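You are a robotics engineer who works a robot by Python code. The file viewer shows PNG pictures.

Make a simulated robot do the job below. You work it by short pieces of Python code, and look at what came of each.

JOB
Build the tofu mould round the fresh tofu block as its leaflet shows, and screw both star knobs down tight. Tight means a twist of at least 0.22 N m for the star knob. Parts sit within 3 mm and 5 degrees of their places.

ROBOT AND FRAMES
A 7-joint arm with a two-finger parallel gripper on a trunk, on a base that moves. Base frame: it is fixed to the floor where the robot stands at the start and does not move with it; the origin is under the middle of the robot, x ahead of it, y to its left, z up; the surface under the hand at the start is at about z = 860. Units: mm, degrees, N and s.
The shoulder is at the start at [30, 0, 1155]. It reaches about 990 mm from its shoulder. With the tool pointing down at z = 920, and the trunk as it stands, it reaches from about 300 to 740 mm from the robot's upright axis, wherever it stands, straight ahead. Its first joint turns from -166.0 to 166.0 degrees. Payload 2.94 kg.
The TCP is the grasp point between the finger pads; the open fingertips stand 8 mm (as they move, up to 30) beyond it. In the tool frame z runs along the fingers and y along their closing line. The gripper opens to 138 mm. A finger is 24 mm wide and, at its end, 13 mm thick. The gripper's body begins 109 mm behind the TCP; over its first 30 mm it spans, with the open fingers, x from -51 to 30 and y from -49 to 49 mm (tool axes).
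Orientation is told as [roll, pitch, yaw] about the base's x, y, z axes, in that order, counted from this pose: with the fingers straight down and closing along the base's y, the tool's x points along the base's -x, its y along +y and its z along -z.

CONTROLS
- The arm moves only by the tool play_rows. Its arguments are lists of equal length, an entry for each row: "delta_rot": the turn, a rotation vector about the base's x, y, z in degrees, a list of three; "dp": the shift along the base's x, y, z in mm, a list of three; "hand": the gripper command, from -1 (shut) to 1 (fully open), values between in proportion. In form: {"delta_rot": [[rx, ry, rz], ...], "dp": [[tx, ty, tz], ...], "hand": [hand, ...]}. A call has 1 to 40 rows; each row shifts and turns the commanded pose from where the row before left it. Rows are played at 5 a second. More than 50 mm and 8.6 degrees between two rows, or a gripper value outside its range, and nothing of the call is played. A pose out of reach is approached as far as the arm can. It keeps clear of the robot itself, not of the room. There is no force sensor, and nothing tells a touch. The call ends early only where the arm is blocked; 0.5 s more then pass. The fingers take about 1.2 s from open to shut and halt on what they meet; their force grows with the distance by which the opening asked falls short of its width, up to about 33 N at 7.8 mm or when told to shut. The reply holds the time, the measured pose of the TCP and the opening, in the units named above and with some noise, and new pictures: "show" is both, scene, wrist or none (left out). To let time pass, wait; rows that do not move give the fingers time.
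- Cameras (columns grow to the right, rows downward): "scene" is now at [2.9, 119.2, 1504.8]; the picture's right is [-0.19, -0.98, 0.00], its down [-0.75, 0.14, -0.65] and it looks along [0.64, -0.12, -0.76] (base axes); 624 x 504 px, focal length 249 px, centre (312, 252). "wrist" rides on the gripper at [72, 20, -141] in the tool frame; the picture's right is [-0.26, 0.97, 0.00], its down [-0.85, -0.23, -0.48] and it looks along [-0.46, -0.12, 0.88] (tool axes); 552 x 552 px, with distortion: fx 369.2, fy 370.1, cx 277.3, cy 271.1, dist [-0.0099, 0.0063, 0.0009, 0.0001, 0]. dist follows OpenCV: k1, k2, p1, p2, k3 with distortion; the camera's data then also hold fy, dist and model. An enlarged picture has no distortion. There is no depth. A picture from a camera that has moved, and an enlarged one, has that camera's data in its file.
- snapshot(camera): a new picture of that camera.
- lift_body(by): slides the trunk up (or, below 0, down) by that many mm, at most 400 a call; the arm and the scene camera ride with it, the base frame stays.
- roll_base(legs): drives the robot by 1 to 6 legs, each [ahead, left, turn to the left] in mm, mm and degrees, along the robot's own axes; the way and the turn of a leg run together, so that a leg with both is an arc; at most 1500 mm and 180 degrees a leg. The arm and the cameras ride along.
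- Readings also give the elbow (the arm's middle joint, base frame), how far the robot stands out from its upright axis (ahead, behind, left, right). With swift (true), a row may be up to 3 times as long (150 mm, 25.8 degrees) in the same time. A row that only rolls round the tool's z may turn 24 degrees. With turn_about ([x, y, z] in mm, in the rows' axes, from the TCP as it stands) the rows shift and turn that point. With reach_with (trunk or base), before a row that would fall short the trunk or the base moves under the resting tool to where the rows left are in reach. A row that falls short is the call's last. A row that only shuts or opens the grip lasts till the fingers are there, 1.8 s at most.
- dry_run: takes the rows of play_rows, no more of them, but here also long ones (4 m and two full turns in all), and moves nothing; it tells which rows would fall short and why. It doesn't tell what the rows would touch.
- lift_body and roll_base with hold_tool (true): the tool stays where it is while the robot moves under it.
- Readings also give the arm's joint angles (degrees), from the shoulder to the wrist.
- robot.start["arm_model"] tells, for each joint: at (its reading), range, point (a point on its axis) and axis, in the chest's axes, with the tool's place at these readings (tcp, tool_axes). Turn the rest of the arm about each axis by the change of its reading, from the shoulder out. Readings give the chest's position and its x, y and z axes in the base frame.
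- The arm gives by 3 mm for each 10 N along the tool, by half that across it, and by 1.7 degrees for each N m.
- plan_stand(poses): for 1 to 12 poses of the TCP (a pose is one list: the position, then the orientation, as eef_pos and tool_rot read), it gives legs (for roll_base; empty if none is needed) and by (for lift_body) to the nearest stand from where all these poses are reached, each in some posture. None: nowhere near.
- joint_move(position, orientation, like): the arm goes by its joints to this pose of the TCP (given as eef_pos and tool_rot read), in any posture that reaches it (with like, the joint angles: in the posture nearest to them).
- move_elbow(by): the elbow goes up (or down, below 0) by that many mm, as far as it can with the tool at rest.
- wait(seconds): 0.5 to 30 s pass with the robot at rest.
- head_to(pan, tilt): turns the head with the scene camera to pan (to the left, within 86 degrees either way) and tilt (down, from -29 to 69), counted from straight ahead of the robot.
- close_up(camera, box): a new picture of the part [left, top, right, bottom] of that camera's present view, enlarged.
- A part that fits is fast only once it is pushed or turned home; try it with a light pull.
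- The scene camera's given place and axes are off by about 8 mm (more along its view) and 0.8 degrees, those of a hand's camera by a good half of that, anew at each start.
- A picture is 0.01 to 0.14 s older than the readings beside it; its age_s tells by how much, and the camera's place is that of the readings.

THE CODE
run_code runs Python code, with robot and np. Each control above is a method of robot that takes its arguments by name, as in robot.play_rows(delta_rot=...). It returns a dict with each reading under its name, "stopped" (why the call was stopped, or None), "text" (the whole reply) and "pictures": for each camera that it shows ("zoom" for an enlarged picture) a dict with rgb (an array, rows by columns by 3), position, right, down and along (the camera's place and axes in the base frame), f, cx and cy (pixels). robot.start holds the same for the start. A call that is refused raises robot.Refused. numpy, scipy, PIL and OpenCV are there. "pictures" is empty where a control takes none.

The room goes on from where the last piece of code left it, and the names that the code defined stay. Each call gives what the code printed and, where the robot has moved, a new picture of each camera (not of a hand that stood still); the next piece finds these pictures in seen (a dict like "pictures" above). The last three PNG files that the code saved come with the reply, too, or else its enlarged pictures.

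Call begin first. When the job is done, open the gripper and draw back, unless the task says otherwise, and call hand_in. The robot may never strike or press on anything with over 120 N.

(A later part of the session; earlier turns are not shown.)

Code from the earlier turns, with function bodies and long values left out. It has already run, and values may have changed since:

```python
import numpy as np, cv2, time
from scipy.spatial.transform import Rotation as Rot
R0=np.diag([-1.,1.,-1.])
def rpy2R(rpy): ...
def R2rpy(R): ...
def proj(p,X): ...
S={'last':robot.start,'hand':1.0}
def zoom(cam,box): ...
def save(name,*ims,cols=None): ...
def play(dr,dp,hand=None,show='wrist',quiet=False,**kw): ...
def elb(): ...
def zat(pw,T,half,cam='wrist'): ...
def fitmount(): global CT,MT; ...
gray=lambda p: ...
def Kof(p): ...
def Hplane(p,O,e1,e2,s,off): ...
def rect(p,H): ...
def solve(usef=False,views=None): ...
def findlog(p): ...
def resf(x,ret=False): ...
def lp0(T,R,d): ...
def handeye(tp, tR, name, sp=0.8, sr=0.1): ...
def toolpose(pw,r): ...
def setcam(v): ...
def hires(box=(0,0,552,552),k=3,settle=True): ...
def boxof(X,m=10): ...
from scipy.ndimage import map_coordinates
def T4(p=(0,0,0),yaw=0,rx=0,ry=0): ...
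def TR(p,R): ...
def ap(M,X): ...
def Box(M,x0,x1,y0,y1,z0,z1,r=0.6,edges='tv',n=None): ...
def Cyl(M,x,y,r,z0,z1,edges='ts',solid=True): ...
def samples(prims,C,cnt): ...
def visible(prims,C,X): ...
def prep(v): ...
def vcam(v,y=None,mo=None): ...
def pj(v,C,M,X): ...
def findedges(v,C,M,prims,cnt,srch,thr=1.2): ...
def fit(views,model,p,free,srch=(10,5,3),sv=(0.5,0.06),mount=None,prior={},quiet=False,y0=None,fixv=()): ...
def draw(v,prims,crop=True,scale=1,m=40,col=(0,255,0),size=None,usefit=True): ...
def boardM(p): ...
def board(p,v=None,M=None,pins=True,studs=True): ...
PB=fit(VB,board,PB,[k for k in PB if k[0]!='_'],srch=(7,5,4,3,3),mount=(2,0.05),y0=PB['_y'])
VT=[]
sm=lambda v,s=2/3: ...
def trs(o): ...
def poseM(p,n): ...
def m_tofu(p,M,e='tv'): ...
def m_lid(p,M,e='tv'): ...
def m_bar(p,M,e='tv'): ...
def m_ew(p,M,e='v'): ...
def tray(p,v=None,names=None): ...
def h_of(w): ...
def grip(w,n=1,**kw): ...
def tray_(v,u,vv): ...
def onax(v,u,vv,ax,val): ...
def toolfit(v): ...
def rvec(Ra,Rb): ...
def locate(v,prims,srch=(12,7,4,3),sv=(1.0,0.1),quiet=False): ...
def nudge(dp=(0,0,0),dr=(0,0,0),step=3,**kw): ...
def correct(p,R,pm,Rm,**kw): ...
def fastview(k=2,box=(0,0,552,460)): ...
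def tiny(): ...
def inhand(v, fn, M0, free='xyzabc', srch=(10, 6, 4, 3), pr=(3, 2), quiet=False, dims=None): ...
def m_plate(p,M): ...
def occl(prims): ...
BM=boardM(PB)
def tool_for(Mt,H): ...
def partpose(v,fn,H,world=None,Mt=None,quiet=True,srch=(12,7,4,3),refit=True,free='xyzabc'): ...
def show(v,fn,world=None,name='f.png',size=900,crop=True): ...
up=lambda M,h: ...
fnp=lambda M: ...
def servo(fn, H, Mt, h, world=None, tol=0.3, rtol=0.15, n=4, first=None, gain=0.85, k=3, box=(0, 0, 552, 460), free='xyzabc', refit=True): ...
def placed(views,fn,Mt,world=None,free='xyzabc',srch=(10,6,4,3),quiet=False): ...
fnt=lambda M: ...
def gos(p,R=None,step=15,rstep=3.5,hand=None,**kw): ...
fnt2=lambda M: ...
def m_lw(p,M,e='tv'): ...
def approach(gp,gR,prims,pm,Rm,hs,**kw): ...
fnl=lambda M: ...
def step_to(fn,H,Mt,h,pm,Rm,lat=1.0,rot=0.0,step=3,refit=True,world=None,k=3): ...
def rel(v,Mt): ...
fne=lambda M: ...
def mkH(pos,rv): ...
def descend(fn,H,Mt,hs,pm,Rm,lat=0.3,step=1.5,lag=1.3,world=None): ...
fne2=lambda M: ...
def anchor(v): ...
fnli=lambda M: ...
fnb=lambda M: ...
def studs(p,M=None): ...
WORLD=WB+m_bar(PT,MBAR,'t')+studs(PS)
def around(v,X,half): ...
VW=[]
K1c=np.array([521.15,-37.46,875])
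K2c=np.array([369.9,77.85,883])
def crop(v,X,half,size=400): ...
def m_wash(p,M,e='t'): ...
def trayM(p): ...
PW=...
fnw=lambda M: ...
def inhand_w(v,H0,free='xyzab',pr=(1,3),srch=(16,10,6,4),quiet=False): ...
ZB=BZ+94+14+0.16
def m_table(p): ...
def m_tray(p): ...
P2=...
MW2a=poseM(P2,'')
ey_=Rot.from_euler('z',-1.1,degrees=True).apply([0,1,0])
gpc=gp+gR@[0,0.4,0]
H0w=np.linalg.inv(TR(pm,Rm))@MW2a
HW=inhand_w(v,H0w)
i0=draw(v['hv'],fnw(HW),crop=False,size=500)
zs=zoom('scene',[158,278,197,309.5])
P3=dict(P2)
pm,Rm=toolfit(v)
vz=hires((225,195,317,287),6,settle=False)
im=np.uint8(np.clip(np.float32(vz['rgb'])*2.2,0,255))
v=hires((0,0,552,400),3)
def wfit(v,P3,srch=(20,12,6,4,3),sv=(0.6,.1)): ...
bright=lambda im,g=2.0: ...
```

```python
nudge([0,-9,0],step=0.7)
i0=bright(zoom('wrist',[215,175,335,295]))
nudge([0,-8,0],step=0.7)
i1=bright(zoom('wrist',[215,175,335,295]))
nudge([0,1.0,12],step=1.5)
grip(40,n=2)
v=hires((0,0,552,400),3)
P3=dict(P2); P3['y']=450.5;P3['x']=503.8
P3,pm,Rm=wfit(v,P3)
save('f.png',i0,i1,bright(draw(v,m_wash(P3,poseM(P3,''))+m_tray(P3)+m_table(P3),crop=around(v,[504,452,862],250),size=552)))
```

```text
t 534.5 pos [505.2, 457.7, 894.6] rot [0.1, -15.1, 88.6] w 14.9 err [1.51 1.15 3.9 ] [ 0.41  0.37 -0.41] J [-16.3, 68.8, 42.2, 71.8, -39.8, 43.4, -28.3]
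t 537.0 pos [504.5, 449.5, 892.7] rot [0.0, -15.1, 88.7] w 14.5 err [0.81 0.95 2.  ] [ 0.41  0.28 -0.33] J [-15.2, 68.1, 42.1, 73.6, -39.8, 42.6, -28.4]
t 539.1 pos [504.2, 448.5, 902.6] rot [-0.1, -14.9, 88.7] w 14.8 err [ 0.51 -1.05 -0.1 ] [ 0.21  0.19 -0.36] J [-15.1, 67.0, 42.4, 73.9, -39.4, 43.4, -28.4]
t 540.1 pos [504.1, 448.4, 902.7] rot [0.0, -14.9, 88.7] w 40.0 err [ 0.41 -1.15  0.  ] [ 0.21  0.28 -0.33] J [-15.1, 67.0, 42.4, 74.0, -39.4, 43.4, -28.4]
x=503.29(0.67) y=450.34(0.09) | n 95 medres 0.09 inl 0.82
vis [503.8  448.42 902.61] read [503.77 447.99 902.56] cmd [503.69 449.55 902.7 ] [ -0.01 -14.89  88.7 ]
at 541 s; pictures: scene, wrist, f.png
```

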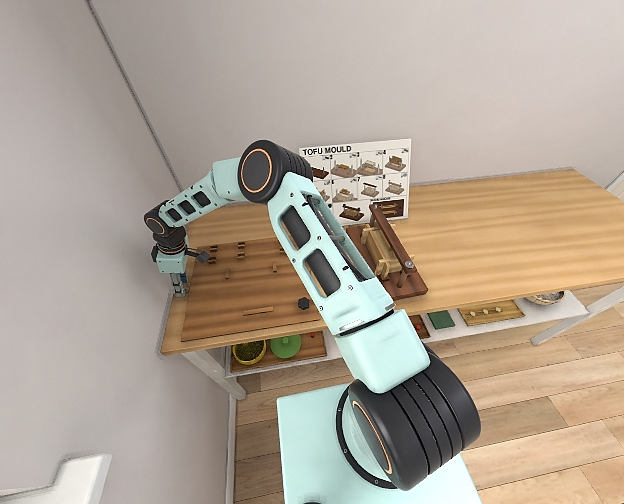

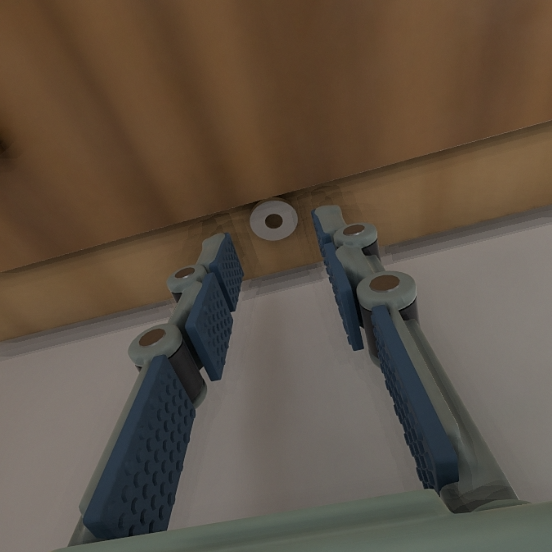

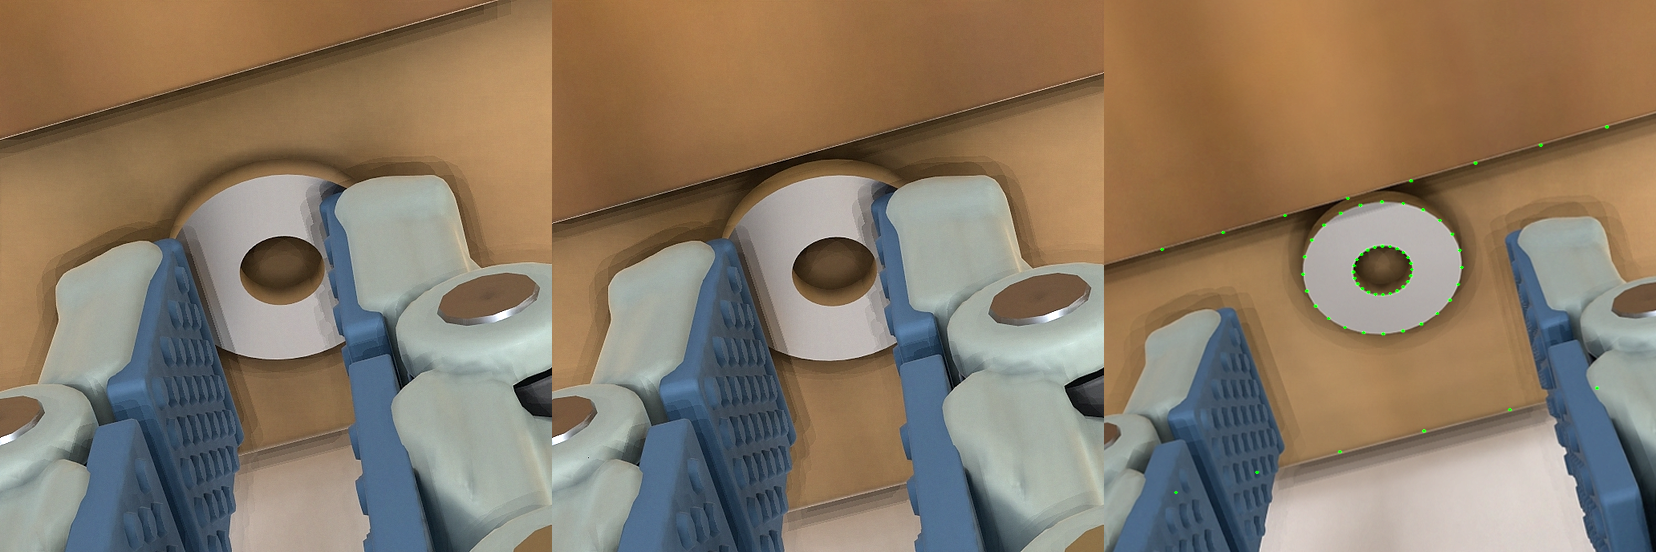

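```python
anchor(v)
MW2a=poseM(P3,''); prw2=m_wash(P3,MW2a)+m_tray(P3)+m_table(P3)
gR=rpy2R([0,-7.5,88.9])
low=np.array([P3['x'],P3['y'],860.05])-6*ey_
gp=low-gR@[12,0,29.7]; gpc=gp+gR@[0,0.4,0]; print(gp,'box corner',gp+gR@[-51,0,-121])
gos(gpc+[0,-3,14],gR,step=4,rstep=2,hand=h_of(32))
v=hires((0,0,552,400),3); pm,Rm=locate(v,prw2,sv=(.6,.1)); print('off',pm-gpc)
nudge((gpc+[0,-0.3,4]-pm),step=1.5,quiet=True)
zs_=[]
for i in range(9):
    v=hires((0,0,552,400),3); pm,Rm=locate(v,prw2,quiet=True,sv=(.6,.1)); print('vis',pm-gpc,'read',v['tp']-gpc,'cmd',S['cmdp']-gpc,R2rpy(Rm))
    zs_.append((pm-gpc)[2])
    if (S['cmdp']-pm)[2]<-2.6 or i==8: break
    d=-(pm-gpc)*0.4 if zs_[-1]>1.5 else np.zeros(3); d[2]=-1.1; nudge(d,step=0.6,quiet=True)
save('f.png',bright(zoom('wrist',[215,175,335,295])),bright(zoom('scene',[150,275,202,317]),1.4))
```

```text
[503.33 452.36 891.06] box corner [ 504.    487.13 1017.68]
t 542.3 pos [504.0, 450.5, 904.4] rot [-0.1, -7.7, 89.2] w 31.4 err [ 1.07  1.13 -0.66] [ 0.2  -0.1   0.29] J [-20.8, 68.1, 39.9, 66.6, -39.6, 52.9, -27.6]
 | n 89 medres 0.10 inl 0.93
vis tool [503.04 449.85 904.61] [-0.04 -7.61 89.19]  vis-read [ 0.57 -0.33  0.04] [-0.01 -0.03 -0.06]  vis-cmd [ 0.11  0.48 -0.45] [ 0.11 -0.04  0.29]
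off [ 0.11 -2.52 13.55]
vis [-0.57  0.01  3.51] read [-0.37  0.36  3.52] cmd [-0.11 -0.78  4.45] [-0.03 -7.61 89.19]
vis [-0.64 -0.26  3.07] read [-0.73 -0.61  3.16] cmd [ 0.12 -0.78  3.35] [-0.06 -7.62 89.19]
vis [ 0.34 -0.35  1.85] read [ 0.17 -0.31  2.08] cmd [ 0.38 -0.68  2.25] [-0.02 -7.63 89.19]
vis [0.49 0.6  0.57] read [-0.03  0.54  0.9 ] cmd [ 0.24 -0.54  1.15] [-0.02 -7.59 89.18]
vis [ 0.39  0.14 -0.68] read [ 0.61  0.08 -1.18] cmd [ 0.24 -0.54  0.05] [ 0.08 -7.62 89.22]
vis [ 0.38  0.15 -0.74] read [ 0.58  0.06 -1.24] cmd [ 0.24 -0.54 -1.05] [ 0.06 -7.6  89.22]
vis [ 0.29 -0.03 -0.27] read [-0.38 -0.24 -0.33] cmd [ 0.24 -0.54 -2.15] [-0.01 -7.45 89.18]
vis [ 0.33  0.03 -0.51] read [ 0.35  0.3  -0.53] cmd [ 0.24 -0.54 -3.25] [ 0.01 -7.56 89.2 ]
at 552 s; pictures: scene, wrist, f.png
```

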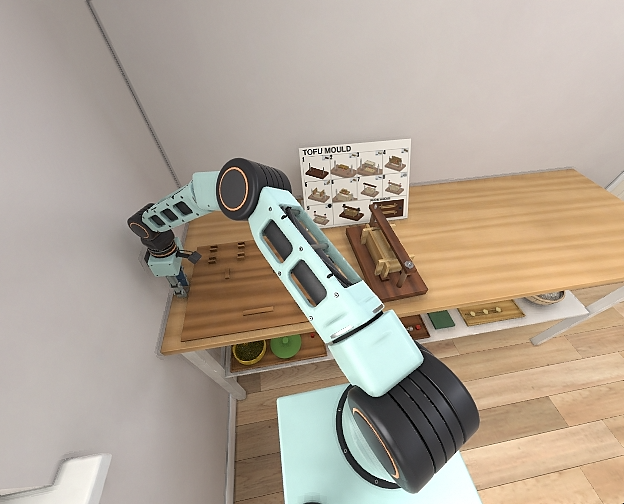

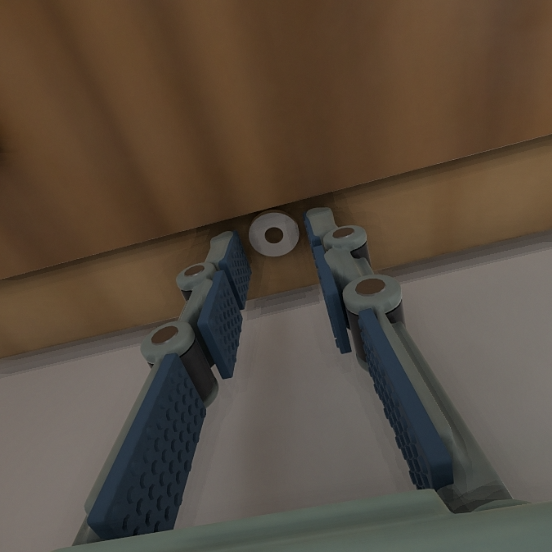

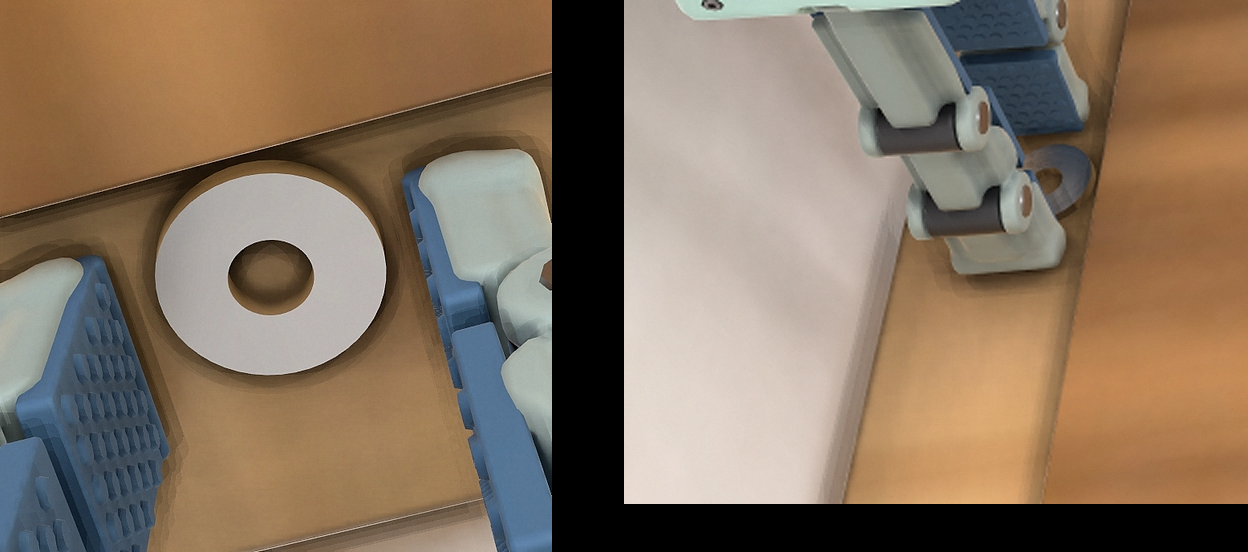

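```python
grip(26.5,n=2); grip(22,n=3)
v=hires((215,175,335,295),6); H0w=np.linalg.inv(TR(pm,Rm))@MW2a; print(H0w[:3,3],H0w[:3,2],v['w'],v['tp']-gpc)
HW=inhand_w(v,H0w); 
save('f.png',bright(draw(v['hv'],fnw(HW),crop=False,size=600)))
```

```text
t 553.2 pos [504.1, 452.8, 890.1] rot [0.0, -7.6, 89.2] w 25.4 err [0.93 0.97 2.29] [ 0.1 -0.   0.3] J [-21.6, 69.8, 39.2, 65.4, -39.8, 52.1, -27.7]
t 554.2 pos [504.0, 452.9, 890.1] rot [-0.1, -7.6, 89.2] w 24.2 err [0.83 1.07 2.29] [ 0.1  -0.1   0.29] J [-21.6, 69.8, 39.2, 65.5, -39.8, 52.0, -27.7]
[ 5.66 -0.07 27.05] [-0.13  0.   -0.99] 24.2 [ 0.27  0.21 -0.86]
x=-0.23(0.24) y=-0.32(0.08) z=-0.16(0.62) a=-0.12(0.61) b=0.01(0.63) | n 48 medres 0.44 inl 0.90
washer in hand [ 5.43 -0.39 26.89] normal [-0.13  0.   -0.99]
at 555 s; pictures: scene, wrist, f.png
```

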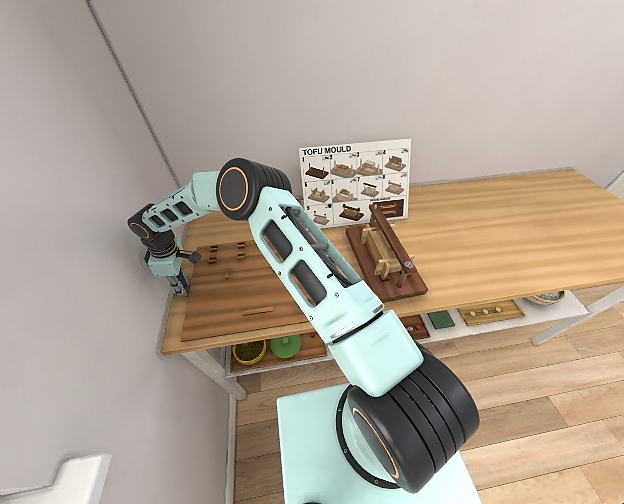

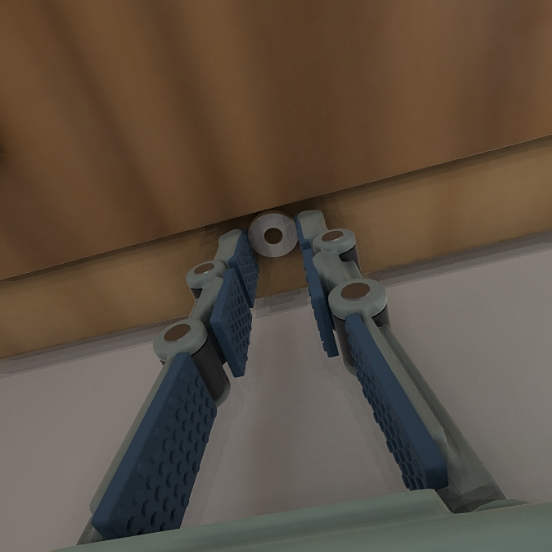

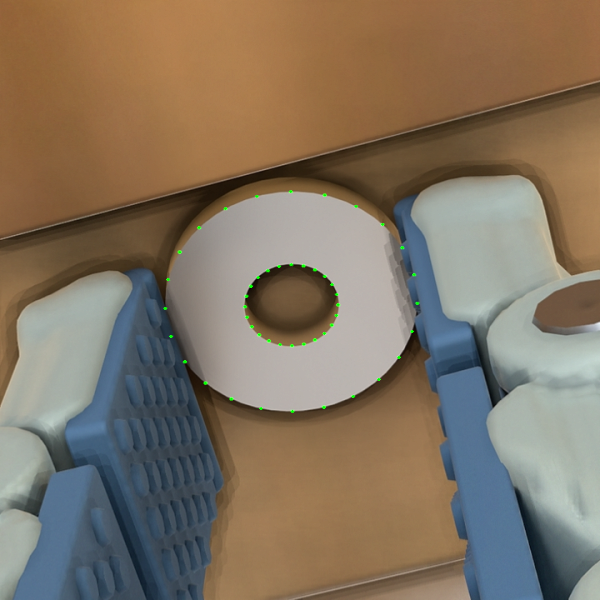

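```python
nudge([0,0,8],step=0.8)
v=hires((215,175,335,295),6); HW2=inhand_w(v,HW,srch=(8,5,3)); print(v['w']); i0=bright(draw(v['hv'],fnw(HW2),crop=False,size=500))
ok=23.3<v['w']<25 and np.abs(HW2[:3,3]-HW[:3,3]).max()<1
if ok:
    nudge([0,0,12],step=2); gos(S['cmdp']+[0,-50,4],step=6)
    robot.wait(seconds=2)
    v=hires((215,175,335,295),6); HW2=inhand_w(v,HW2,srch=(8,5,3)); print(v['w'])
save('f.png',i0,bright(draw(v['hv'],fnw(HW2),crop=False,size=500)))
```

```text
t 556.9 pos [503.2, 452.2, 893.8] rot [0.0, -7.6, 89.2] w 24.2 err [ 0.03  0.37 -2.01] [ 0.1 -0.   0.3] J [-21.5, 69.3, 39.3, 65.6, -39.6, 52.3, -27.7]
x=0.01(0.25) y=-0.01(0.08) z=-0.04(0.63) a=0.03(0.62) b=0.03(0.63) | n 47 medres 0.43 inl 0.91
washer in hand [ 5.44 -0.4  26.85] normal [-0.13 -0.   -0.99]
24.2
t 559.0 pos [504.0, 452.5, 905.7] rot [0.0, -7.6, 89.2] w 24.2 err [ 0.83  0.67 -2.11] [ 0.1 -0.   0.3] J [-21.2, 68.1, 39.7, 66.1, -39.1, 53.1, -27.8]
t 562.0 pos [503.8, 404.3, 910.2] rot [0.0, -7.6, 89.2] w 24.2 err [ 0.63  2.47 -1.61] [ 0.1 -0.   0.3] J [-15.0, 63.4, 39.3, 76.4, -39.1, 48.7, -28.5]
x=0.03(0.23) y=0.00(0.08) z=-0.06(0.58) a=-0.01(0.59) b=-0.02(0.63) | n 47 medres 0.39 inl 0.96
washer in hand [ 5.47 -0.39 26.79] normal [-0.13 -0.   -0.99]
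24.2
at 564 s; pictures: scene, wrist, f.png
```

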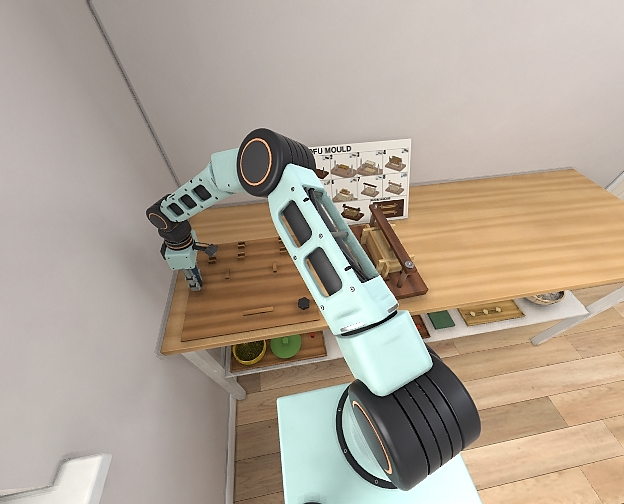

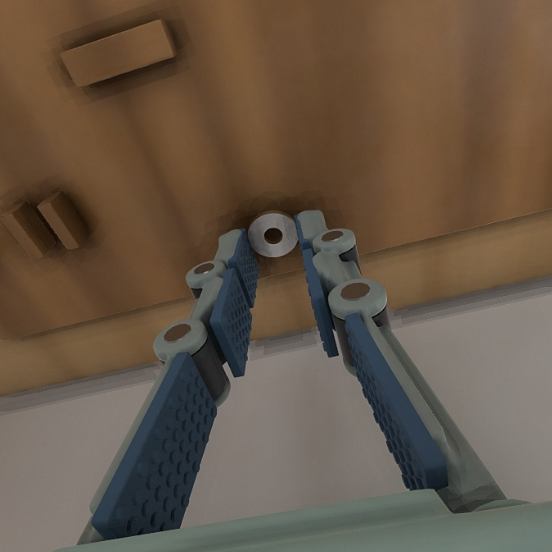

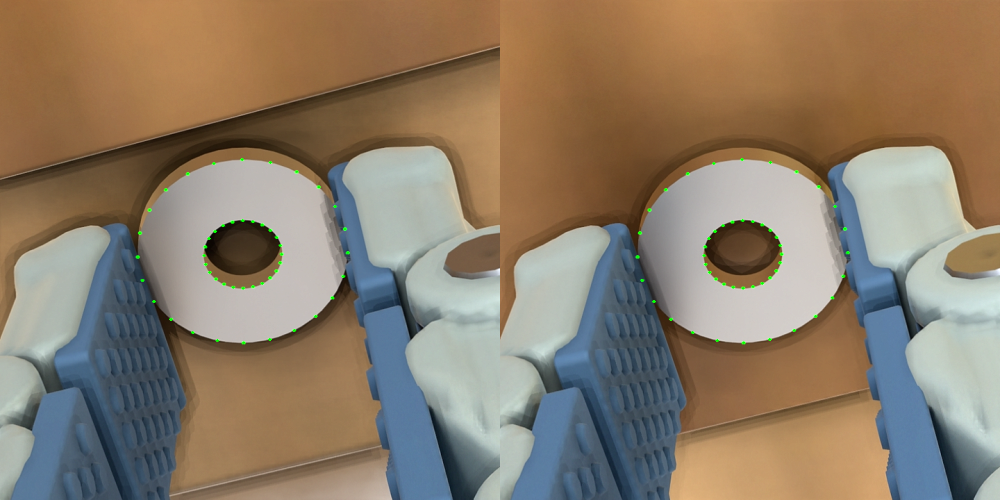

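```python
anchor(v)
HW=TR([5.45,-0.39,26.85],Rot.from_rotvec([0,7.55,0],degrees=True).as_matrix()@R0); print(HW[:3,2])
Mt=BM@T4((PB['post'],0,ZB+3))
gos([520,300,960],step=12,quiet=True)
gos([540,50,1060],[0,-7.5,40],step=20,rstep=4,quiet=True); print(elb())
p,R=tool_for(up(Mt,50),HW); print(p,R2rpy(R))
gos([p[0]-30,-80,p[2]],R,step=18,rstep=4,quiet=True)
gos(p,R,step=15)
p,R=tool_for(up(Mt,26),HW); gos(p,R,step=8)
v=hires((0,0,552,460),3); pm,Rm,_=partpose(v,fnw,HW,Mt=Mt,refit=False); inhand_w(v,HW,srch=(6,4,3)); show(v,fnw,size=900)
```

```text
[-0.13  0.   -0.99]
308
[ 627.96 -217.96 1081.  ] [-0.   -7.55  1.8 ]
t 579.2 pos [629.3, -217.4, 1080.4] rot [0.1, -7.7, 1.5] w 24.2 err [ 1.34  0.56 -0.6 ] [ 0.1  -0.15 -0.28] J [35.5, 45.0, 25.0, 71.0, -17.0, 60.4, -12.3]
t 580.6 pos [629.2, -217.1, 1058.0] rot [0.0, -7.7, 1.5] w 24.2 err [1.24 0.86 1.  ] [ 0.   -0.15 -0.3 ] J [36.2, 46.8, 26.0, 72.2, -18.9, 57.9, -11.3]
part vs place: d [ 1.86  0.12 27.23] rot [ 0.02 -0.27 -0.24] | in hand [ 5.45 -0.39 26.85] [0.   7.55 0.  ] | vis-read [-0.15 -0.17  0.13] n 393
x=0.01(0.31) y=-0.06(0.11) z=0.14(0.77) a=0.19(1.16) b=0.01(0.92) | n 47 medres 0.16 inl 0.98
washer in hand [ 5.46 -0.45 26.99] normal [-0.13 -0.   -0.99]
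at 581 s; pictures: scene, wrist, f.png
```

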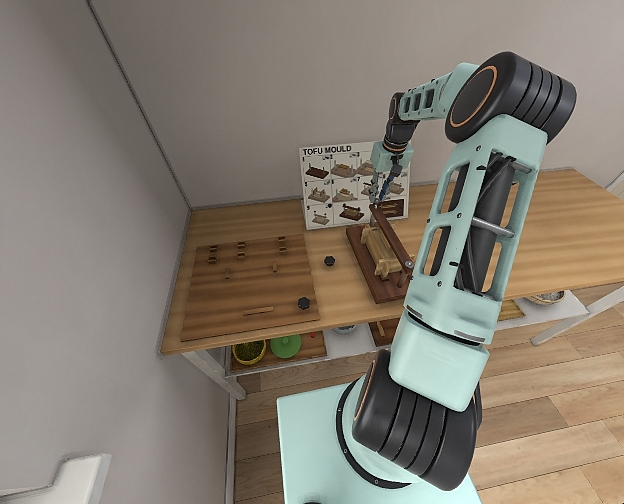

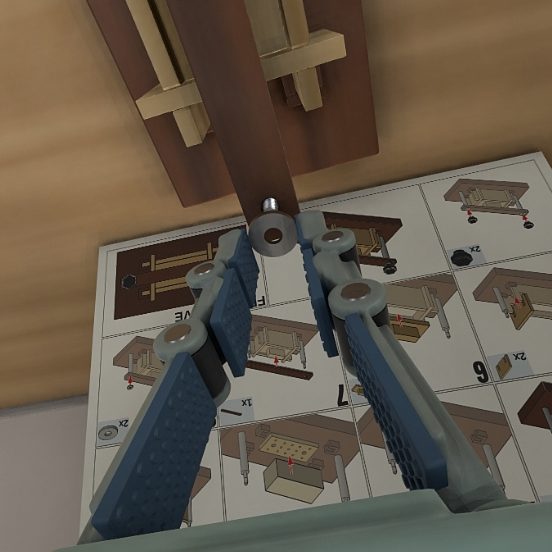

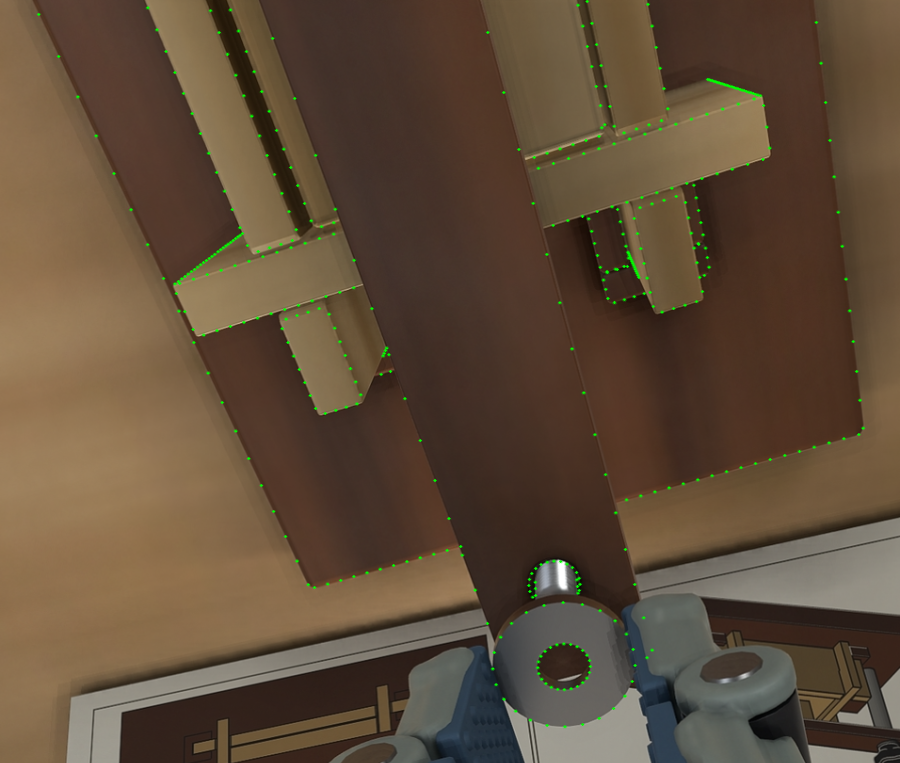

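```python
v,pm,Rm,ok=descend(fnw,HW,Mt,[20,16.5,14.3],pm,Rm,lat=0.7,step=1.5)
i0=bright(zoom('wrist',[228,190,320,282]),1.4)
if np.abs(rel(v,Mt)[:2]).max()<0.7:
    v,pm,Rm,ok=descend(fnw,HW,Mt,[11,8],pm,Rm,lat=0.4,step=1)
print(ok); inhand_w(v,HW,srch=(6,4,3))
save('f.png',i0,bright(zoom('wrist',[228,190,320,282]),1.4))
```

```text
part vs place: d [-0.04 -0.24 19.9 ] rot [ 0.02 -0.23 -0.24] | in hand [ 5.45 -0.39 26.85] [0.   7.55 0.  ] | vis-read [-0.77 -0.32  0.61] n 378
part vs place: d [-0.03 -0.21 16.18] rot [ 0.02 -0.22 -0.25] | in hand [ 5.45 -0.39 26.85] [0.   7.55 0.  ] | vis-read [ 0.44 -0.12  0.34] n 370
part vs place: d [ 0.16  0.23 14.8 ] rot [ 0.02 -0.23 -0.24] | in hand [ 5.45 -0.39 26.85] [0.   7.55 0.  ] | vis-read [ 0.25 -0.89  0.59] n 368
part vs place: d [-0.29  0.32 11.23] rot [ 0.01 -0.21 -0.25] | in hand [ 5.45 -0.39 26.85] [0.   7.55 0.  ] | vis-read [-0.61  0.29  0.78] n 365
part vs place: d [-0.19  0.29  8.05] rot [ 0.   -0.2  -0.25] | in hand [ 5.45 -0.39 26.85] [0.   7.55 0.  ] | vis-read [-0.2  -0.15  0.84] n 387
True
x=0.08(0.31) y=-0.04(0.11) z=-0.03(0.77) a=0.09(1.16) b=0.08(0.95) | n 48 medres 0.21 inl 0.83
washer in hand [ 5.53 -0.43 26.82] normal [-0.13 -0.   -0.99]
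at 589 s; pictures: scene, wrist, f.png
```

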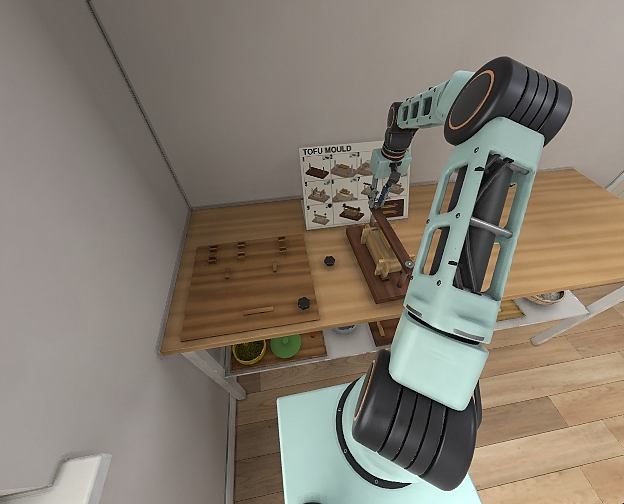

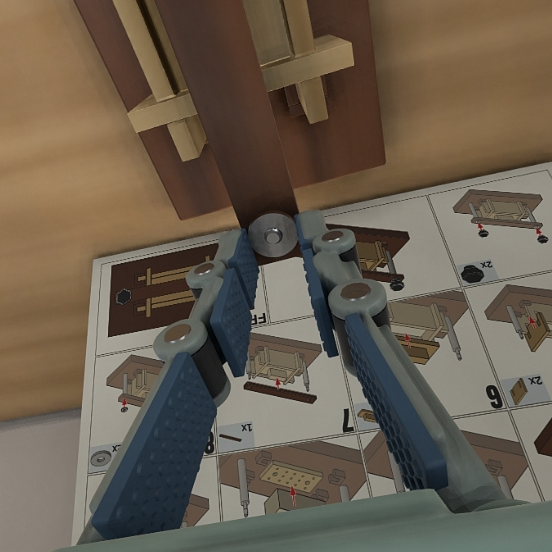

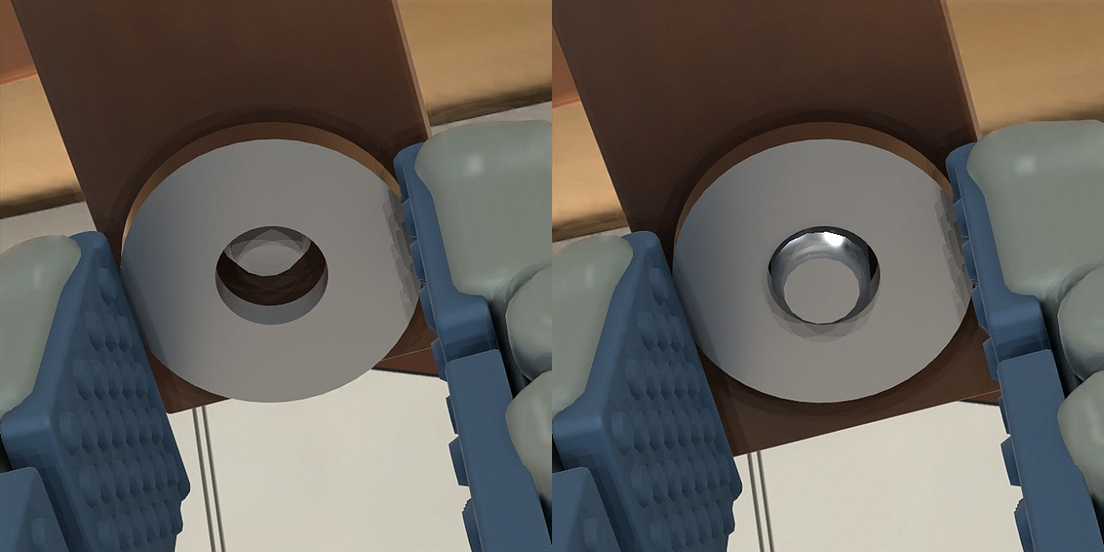

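```python
v,pm,Rm,ok=descend(fnw,HW,Mt,[4.5,1.8],pm,Rm,lat=0.3,step=1)
grip(36,n=3)
nudge([0,0,25],step=4)
v1=hires((0,0,552,460),3); anchor(v1)
gos([520,-215,1090],[0,0,45],step=20,rstep=6,hand=h_of(120))
v2=hires((0,0,552,490),3); anchor(v2)
gos([420,-225,1080],[0,0,-20],step=20,rstep=6)
v3=hires((0,0,552,490),3); anchor(v3)
MtF=Mt; MtN=BM@T4((-PB['post'],0,ZB+3))
MWF=placed([v1,v2,v3],fnw,MtF,world=WORLD+occl(fnw(MtN)),srch=(8,5,3)); MWN=placed([v2,v3],fnw,MtN,world=WORLD+fnw(MWF),srch=(8,5,3))
WORLD=WORLD+fnw(MWF)+fnw(MWN)
save('f.png',*[bright(draw(v,WORLD,crop=around(v,M[:3,3],120),size=380),1.3) for v,M in ((v1,MWF),(v2,MWF),(v2,MWN),(v3,MWN))],cols=4)
```

```text
part vs place: d [-0.08  0.87  5.09] rot [-0.03 -0.19 -0.24] | in hand [ 5.45 -0.39 26.85] [0.   7.55 0.  ] | vis-read [ 0.21 -0.65  0.27] n 387
part vs place: d [-0.31 -0.17  1.67] rot [ 0.02 -0.2  -0.25] | in hand [ 5.45 -0.39 26.85] [0.   7.55 0.  ] | vis-read [ 0.83 -0.32  0.79] n 391
t 592.5 pos [627.0, -217.9, 1032.8] rot [0.0, -7.7, 1.6] w 36.6 err [0.15 0.43 2.18] [ 0.   -0.15 -0.2 ] J [36.1, 48.2, 25.1, 74.1, -19.3, 54.7, -11.0]
t 594.3 pos [629.1, -218.4, 1058.1] rot [0.0, -7.7, 1.5] w 36.6 err [ 2.25 -0.07  2.48] [ 0.   -0.15 -0.3 ] J [36.1, 46.6, 25.5, 72.5, -18.5, 57.7, -11.5]
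t 597.6 pos [520.0, -215.9, 1090.6] rot [-0.1, -0.1, 44.9] w 120.4 err [ 0.  -0.9  0.6] [-0.   -0.14 -0.1 ] J [48.4, 35.5, 35.5, 89.3, -22.3, 62.4, -52.4]
t 601.7 pos [420.8, -223.8, 1079.3] rot [-0.1, -0.2, -19.5] w 120.4 err [ 0.8  1.2 -0.7] [-0.16 -0.15  0.5 ] J [48.7, 21.6, 22.7, 109.1, -10.7, 51.2, -1.2]
x=-0.17(0.15) y=-0.34(0.06) z=0.21(0.20) a=-0.02(0.69) b=-0.04(0.49) c=-0.00(2.00) | n 2382 medres 0.24 inl 0.89
x=-0.45(0.09) y=0.07(0.23) z=-0.09(1.09) a=-0.19(1.68) b=0.05(1.70) c=0.00(2.00) | n 1964 medres 0.23 inl 0.88
at 602 s; pictures: scene, wrist, f.png
```

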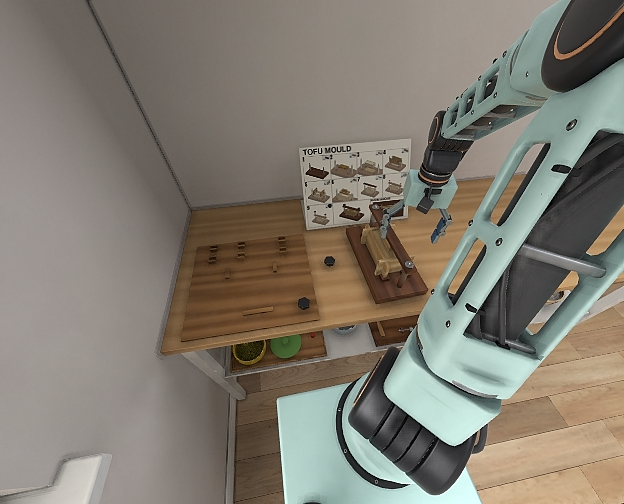

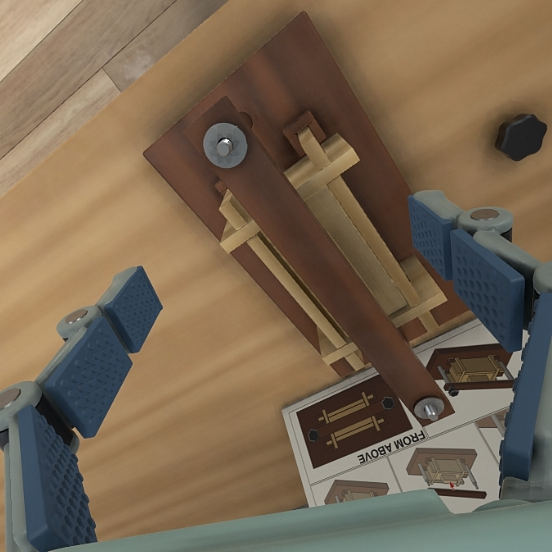

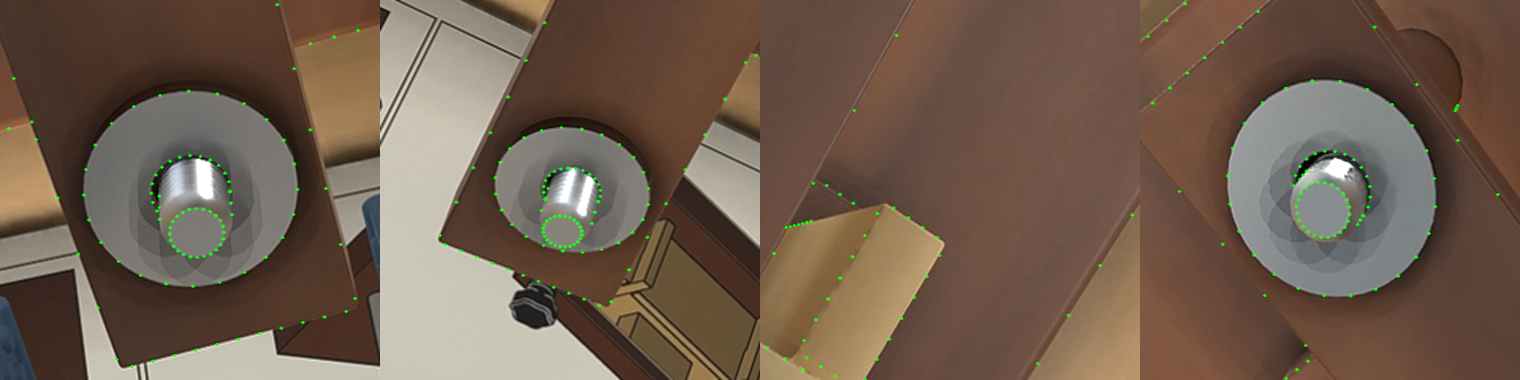

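```python
_samples=samples; _visible=visible
def Loop(M,P,w=1): return dict(k='loop',M=M,P=P,w=w,edges='t')
def samples(prims,C,cnt):
    rest=[q for q in prims if q['k']!='loop']; L=[q for q in prims if q['k']=='loop' and q['edges']]
    out=[_samples(rest,C,cnt)] if any(q['edges'] for q in rest) else []
    for q in L:
        X=ap(q['M'],q['P']); Tn=np.roll(X,-1,0)-np.roll(X,1,0); Tn/=np.linalg.norm(Tn,axis=1)[:,None]
        out.append((X,Tn,np.full(len(X),q['w'])))
    return tuple(np.concatenate([o[i] for o in out]) for i in range(3))
def visible(prims,C,X): return _visible([q for q in prims if q['k']!='loop'],C,X)
PHI=np.arange(72)*np.pi/36
def m_knob(p,M,top=True):
    r=p['kR']+p['kA']*np.cos(6*PHI)+p['kB']*np.cos(12*PHI)
    P=[Loop(M,np.c_[r*np.cos(PHI),r*np.sin(PHI),np.full(72,-p['kc'])])]
    if top: P+=[Loop(M,np.c_[(r-p['kd'])*np.cos(PHI),(r-p['kd'])*np.sin(PHI),np.zeros(72)],0.6)]
    return P+[Cyl(M,0,0,p['kR']-p['kA']-2.5,-12,-0.3,'')]
def lobeangle(v,c,z):
    ph=np.arange(360)*np.pi/180; rs=np.arange(10,22,0.2); g=gray(v).astype(np.float32)
    X=np.stack([c[0]+rs[None]*np.cos(ph)[:,None],c[1]+rs[None]*np.sin(ph)[:,None],np.full((360,len(rs)),z)],-1)
    u=proj(v,X.reshape(-1,3)); val=map_coordinates(g,[u[:,1],u[:,0]],order=1).reshape(360,-1)
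    r=(val<(val[:,:5].mean()+val[:,-5:].mean())/2).sum(1)*0.2+10; F=np.fft.fft(r)/360
    return r.mean(),2*abs(F[6]),-np.degrees(np.angle(F[6]))/6
print(lobeangle(VW[3],K1c,882),lobeangle(VT[9],K1c,882),lobeangle(VT[4],K2c,890),lobeangle(VW[2],K2c,890))
PK=dict(kR=16.,kA=1.,kB=0.,kc=1.5,kd=1.5,k1x=521.15,k1y=-37.46,k1z=883.5,k1a=lobeangle(VW[3],K1c,882)[2],k2x=369.9,k2y=77.85,k2z=891.4,k2a=lobeangle(VW[2],K2c,890)[2])
VK=VW+[VT[0],VT[1],VT[4],VT[9]]
km=lambda p,v: m_knob(p,poseM(p,'k1'))+m_knob(p,poseM(p,'k2'))+m_tray(PW)+m_wash(PW,poseM(PW,''))
PK=fit(VK,km,PK,[k for k in PK],srch=(8,6,4,3,3),prior=dict(kc=0.5,kd=0.5,kB=.2))
save('f.png',*[bright(draw(v,km(PK,v),crop=around(v,c,h),size=380),1.8) for v,c,h in ((VW[0],K1c,170),(VW[3],K1c,170),(VW[2],K2c,170),(VT[9],K2c,100))],cols=4)
```

```text
(np.float64(18.58666666666667), np.float64(0.9474233946991503), np.float64(24.83975086221359)) (np.float64(18.730000000000004), np.float64(0.9446238551965559), np.float64(25.64330070689707)) (np.float64(19.335555555555555), np.float64(0.7264176816829672), np.float64(-17.20773813957413)) (np.float64(19.52166666666667), np.float64(0.8328887215794571), np.float64(-17.314038787750594))
kR=16.00(0.02) kA=1.09(0.01) kB=0.00(0.01) kc=0.03(0.06) kd=0.00(0.02) k1x=520.76(0.07) k1y=-36.82(0.06) k1z=885.32(0.13) k1a=24.23(0.20) k2x=370.65(0.05) k2y=78.12(0.06) k2z=893.31(0.12) k2a=-16.78(0.18) | n 2048 medres 0.15 inl 0.92
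at 602 s; pictures: f.png
```

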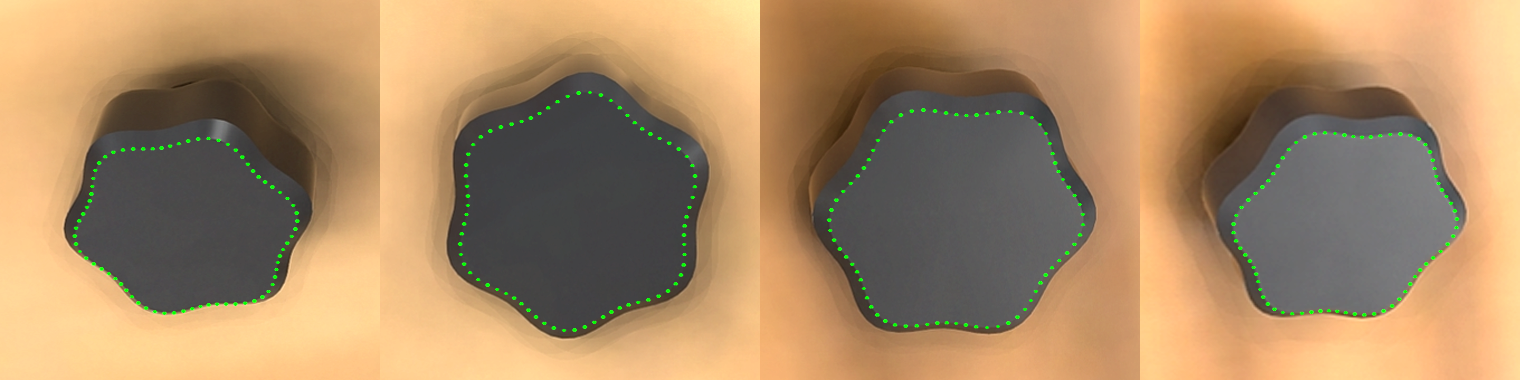

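```python
def m_knob(p,M,top=True):
    r=p['kR']+p['kA']*np.cos(6*PHI); r2=16.0+1.09*np.cos(6*PHI)
    P=[Loop(M,np.c_[r*np.cos(PHI),r*np.sin(PHI),np.full(72,-p['kc'])])]
    if top: P+=[Loop(M,np.c_[r2*np.cos(PHI),r2*np.sin(PHI),np.zeros(72)],0.6)]
    return P+[Cyl(M,0,0,14,-12,-0.3,'')]
PK.update(kR=17.9,kA=1.2,kc=2.)
PK=fit(VK,km,PK,[k for k in PK if k not in('kB','kd') and k[0]!='_'],srch=(4,3,3),prior=dict(kc=0.5),y0=PK['_y'])
i0=[bright(draw(v,km(PK,v),crop=around(v,c,h),size=380),1.8) for v,c,h in ((VW[0],K1c,170),(VW[2],K2c,170))]
rr=PK['kR']+PK['kA']*np.cos(6*np.radians(np.arange(0,60,.5))); print('across flats',2*np.max(rr*np.cos(np.radians(np.arange(0,60,.5)-30))))
# side look at knob 1 for its hub
gos([470,-60,1060],[0,0,0],step=25,rstep=6,hand=h_of(138),quiet=True)
gos([425,-40,940],[0,-20,0],step=20,rstep=5); print(elb())
v=hires((120,100,440,420),4); anchor(v)
save('f.png',*i0,bright(crop(v,[520.8,-36.8,875],200,380),1.8),cols=3)
```

```text
kR=17.98(0.01) kA=1.23(0.01) kc=2.06(0.06) k1x=520.74(0.06) k1y=-36.80(0.05) k1z=885.28(0.12) k1a=24.20(0.15) k2x=370.65(0.04) k2y=78.14(0.05) k2z=893.25(0.11) k2a=-16.78(0.16) | n 2175 medres 0.13 inl 0.95
across flats 34.94390094133572
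t 607.6 pos [425.9, -39.6, 939.3] rot [0.2, -19.9, -0.2] w 137.4 err [ 0.9  0.4 -0.7] [ 0.19  0.1  -0.13] J [5.3, 26.3, -2.3, 140.2, -29.8, -7.2, 23.3]
264
at 608 s; pictures: scene, wrist, f.png
```

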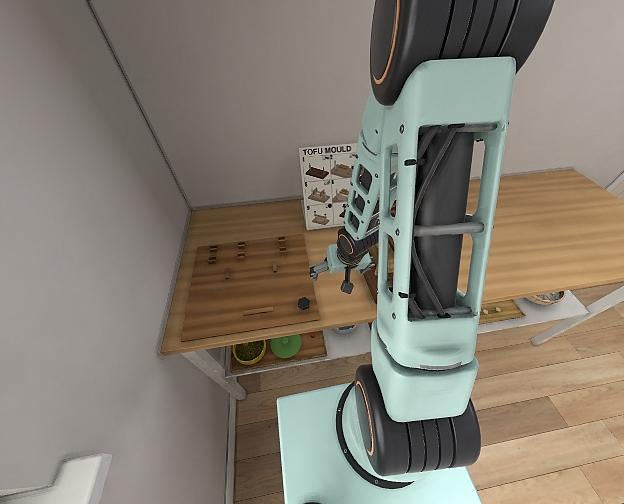

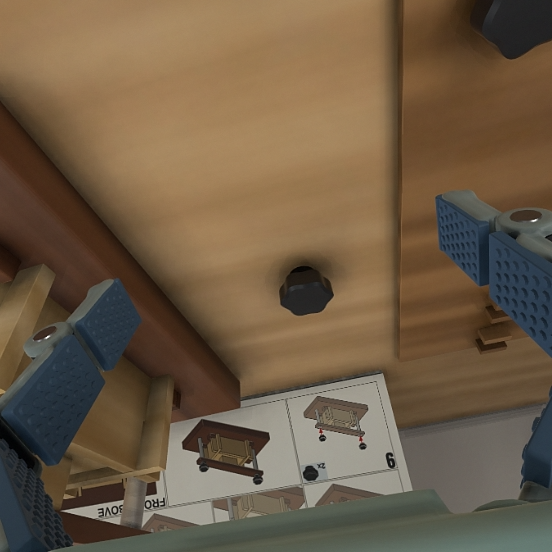

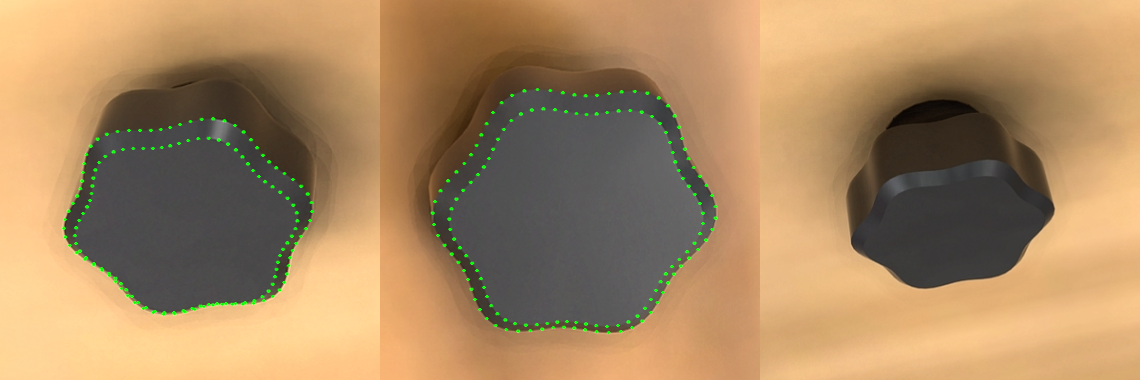

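```python
gos([480,-20,985],[0,0,0],step=15,rstep=4,hand=h_of(60)); print(elb())
K1=np.array([PK['k1x'],PK['k1y'],PK['k1z']])
gos(K1+[0,0,50],[0,0,24.2],step=15,rstep=6,hand=h_of(52))
def spin(deg,dz=0,rate=20,hand=None,**kw):
    n=int(max(1,np.ceil(abs(deg)/rate)))
    ax=-S['cmdR'][:,2]
    return play([list(map(float,ax*deg/n))]*n,[[0,0,float(dz)/n]]*n,hand,**kw)
fnk=lambda M:m_knob(PK,M)
def knob_in_tool(v,H0,free='xyc',srch=(12,7,4,3),pr=(2,4),quiet=True):
    return inhand(v,fnk,H0,free=free,srch=srch,pr=pr,quiet=quiet)
MK=poseM(PK,'k1'); A=[]
spin(120,quiet=True)
for i in range(6):
    v=hires((170,120,390,330),4)
    H=knob_in_tool(v,np.linalg.inv(TR(v['tp'],v['tR']))@MK,free='xyzc',pr=(1,1))
    A.append((v['tp'],v['tR'],H[:3,3],v['cmdp']))
    print(R2rpy(v['tR']),v['tp']-v['cmdp'],H[:3,3],ap(TR(v['tp'],v['tR']),H[:3,3])-K1,S['last']['joint angles'])
    if i<5: spin(-60,quiet=True)
# K = tp + tR (h + e)
for nm,idx in(('read',0),('cmd',3)):
    Am=np.vstack([np.c_[np.eye(3),-a[1][:,:2]] for a in A]); b=np.concatenate([a[idx]+a[1]@a[2] for a in A]); x=np.linalg.lstsq(Am,b,rcond=None)[0]; print(nm,x[:3]-K1,'e',x[3:],(Am@x-b).std())
tiny()
```

```text
t 610.0 pos [478.7, -18.9, 984.0] rot [0.3, 0.2, 0.0] w 60.1 err [-1.3  1.1 -1. ] [ 0.3  0.2 -0. ] J [25.9, 33.3, 28.8, 112.7, -23.9, 40.0, 17.6]
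320
t 611.6 pos [520.6, -35.6, 934.3] rot [0.3, 0.0, 24.0] w 52.1 err [-0.14  1.2  -0.98] [ 0.27  0.12 -0.2 ] J [27.9, 45.0, 31.3, 103.9, -33.9, 40.8, -1.7]
[  0.19   0.01 144.3 ] [-2.91  0.25 -1.06] [ 2.48 -0.96 49.76] [-0.43 -0.55 -0.83] [43.2, 56.2, 54.3, 103.9, -57.9, 53.1, -105.8]
[-0.02 -0.11 84.19] [-0.99  0.8  -0.05] [ 1.09 -1.55 50.24] [ 0.46 -0.34 -0.29] [36.6, 49.8, 43.5, 103.8, -46.7, 46.2, -52.9]
[ 0.06 -0.12 24.37] [-1.95  1.61  0.49] [-0.97 -2.21 50.17] [-0.07  0.09  0.32] [27.7, 44.6, 30.7, 104.2, -33.3, 40.4, -2.6]
[  0.21  -0.13 -35.86] [-1.39  0.16  0.22] [-0.84 -0.07 50.  ] [-0.56 -0.3   0.22] [17.3, 41.5, 16.9, 104.2, -18.4, 36.8, 46.2]
[  0.18   0.21 -95.68] [-0.32 -0.25 -1.44] [ 0.24  0.72 48.93] [ 0.59  0.08 -0.36] [6.0, 40.4, 2.2, 104.2, -2.2, 35.1, 93.1]
[   0.18   -0.18 -155.8 ] [-1.65  0.18  0.36] [ 2.02  0.96 50.11] [ 0.52 -0.06  0.25] [-6.0, 41.2, -12.9, 104.0, 13.9, 36.4, 140.8]
read [ 0.09 -0.18 -0.12] e [-0.19 -0.1 ] 0.36371231368006446
cmd [ 1.62 -0.64  0.13] e [-0.62  0.4 ] 0.3606249113157111
at 621 s; pictures: scene, wrist, x.png
```

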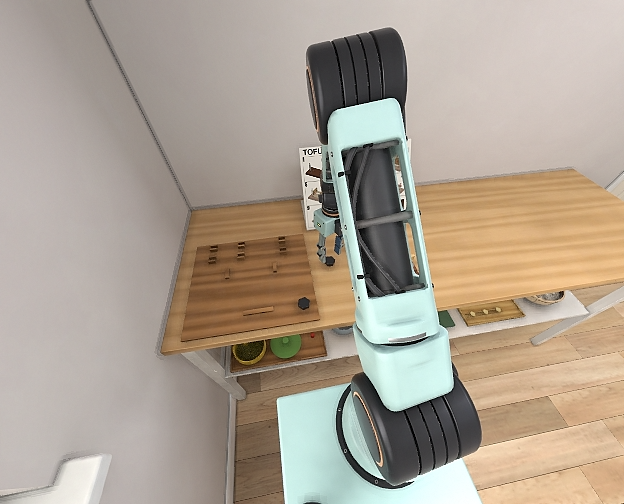

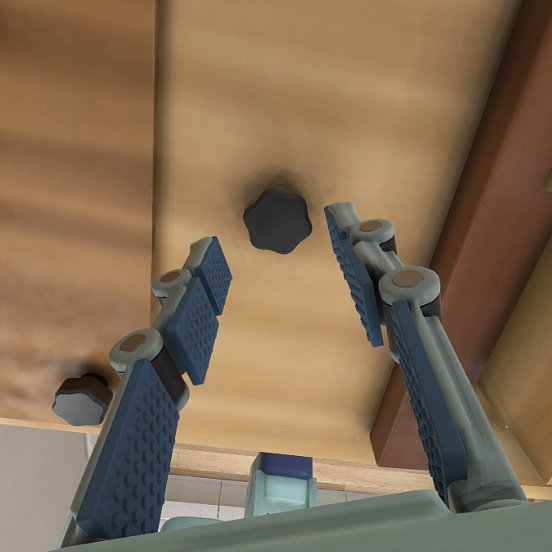

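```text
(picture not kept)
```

```python
AX=np.array([0.3,-0.35])
spin(180,quiet=True)
def center_on(MK,ztop,n=4,tol=0.35,step=2,free='xyzc',verbose=True,gain=0.75):
    # bring the knob's top centre to (AX, ztop) in the tool frame
    for i in range(n):
        v=hires((170,130,390,350),4)
        H=knob_in_tool(v,np.linalg.inv(TR(v['tp'],v['tR']))@MK,free=free,pr=(1,2))
        e=H[:3,3]-np.r_[AX,ztop]; 
        if verbose: print('knob in tool',H[:3,3],'turn',Rot.from_matrix(H[:3,:3]@R0.T).as_rotvec(degrees=True),'n',len(v['hv']['E'][0]))
        if np.abs(e[:2]).max()<tol and abs(e[2])<0.8 or i==n-1: break
        g=1 if np.abs(e[:2]).max()>2 else gain
        nudge(v['tR']@(e*[g,g,1]),step=step,quiet=True)
    return v,H
v,H=center_on(MK,32,n=2,step=4)
v,H=center_on(MK,14.5,n=5)
save('f.png',bright(draw(v['hv'],fnk(H),crop=False,size=500),1.5))
```

```text
knob in tool [-1.03 -1.7  49.74] turn [ 0.11  0.09 -0.05] n 140
knob in tool [ 0.47 -0.65 32.72] turn [ 0.06  0.05 -0.11] n 144
knob in tool [ 0.5  -0.63 32.78] turn [ 0.06  0.05 -0.11] n 144
knob in tool [ 0.05 -1.01 14.59] turn [ 0.13  0.12 -0.1 ] n 144
knob in tool [ 0.1  -0.96 14.63] turn [ 0.12  0.12 -0.09] n 144
knob in tool [ 0.96 -0.4  14.61] turn [ 0.13  0.13 -0.09] n 144
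knob in tool [ 0.35  0.4  14.62] turn [ 0.09  0.15 -0.09] n 144
at 632 s; pictures: scene, wrist, f.png
```

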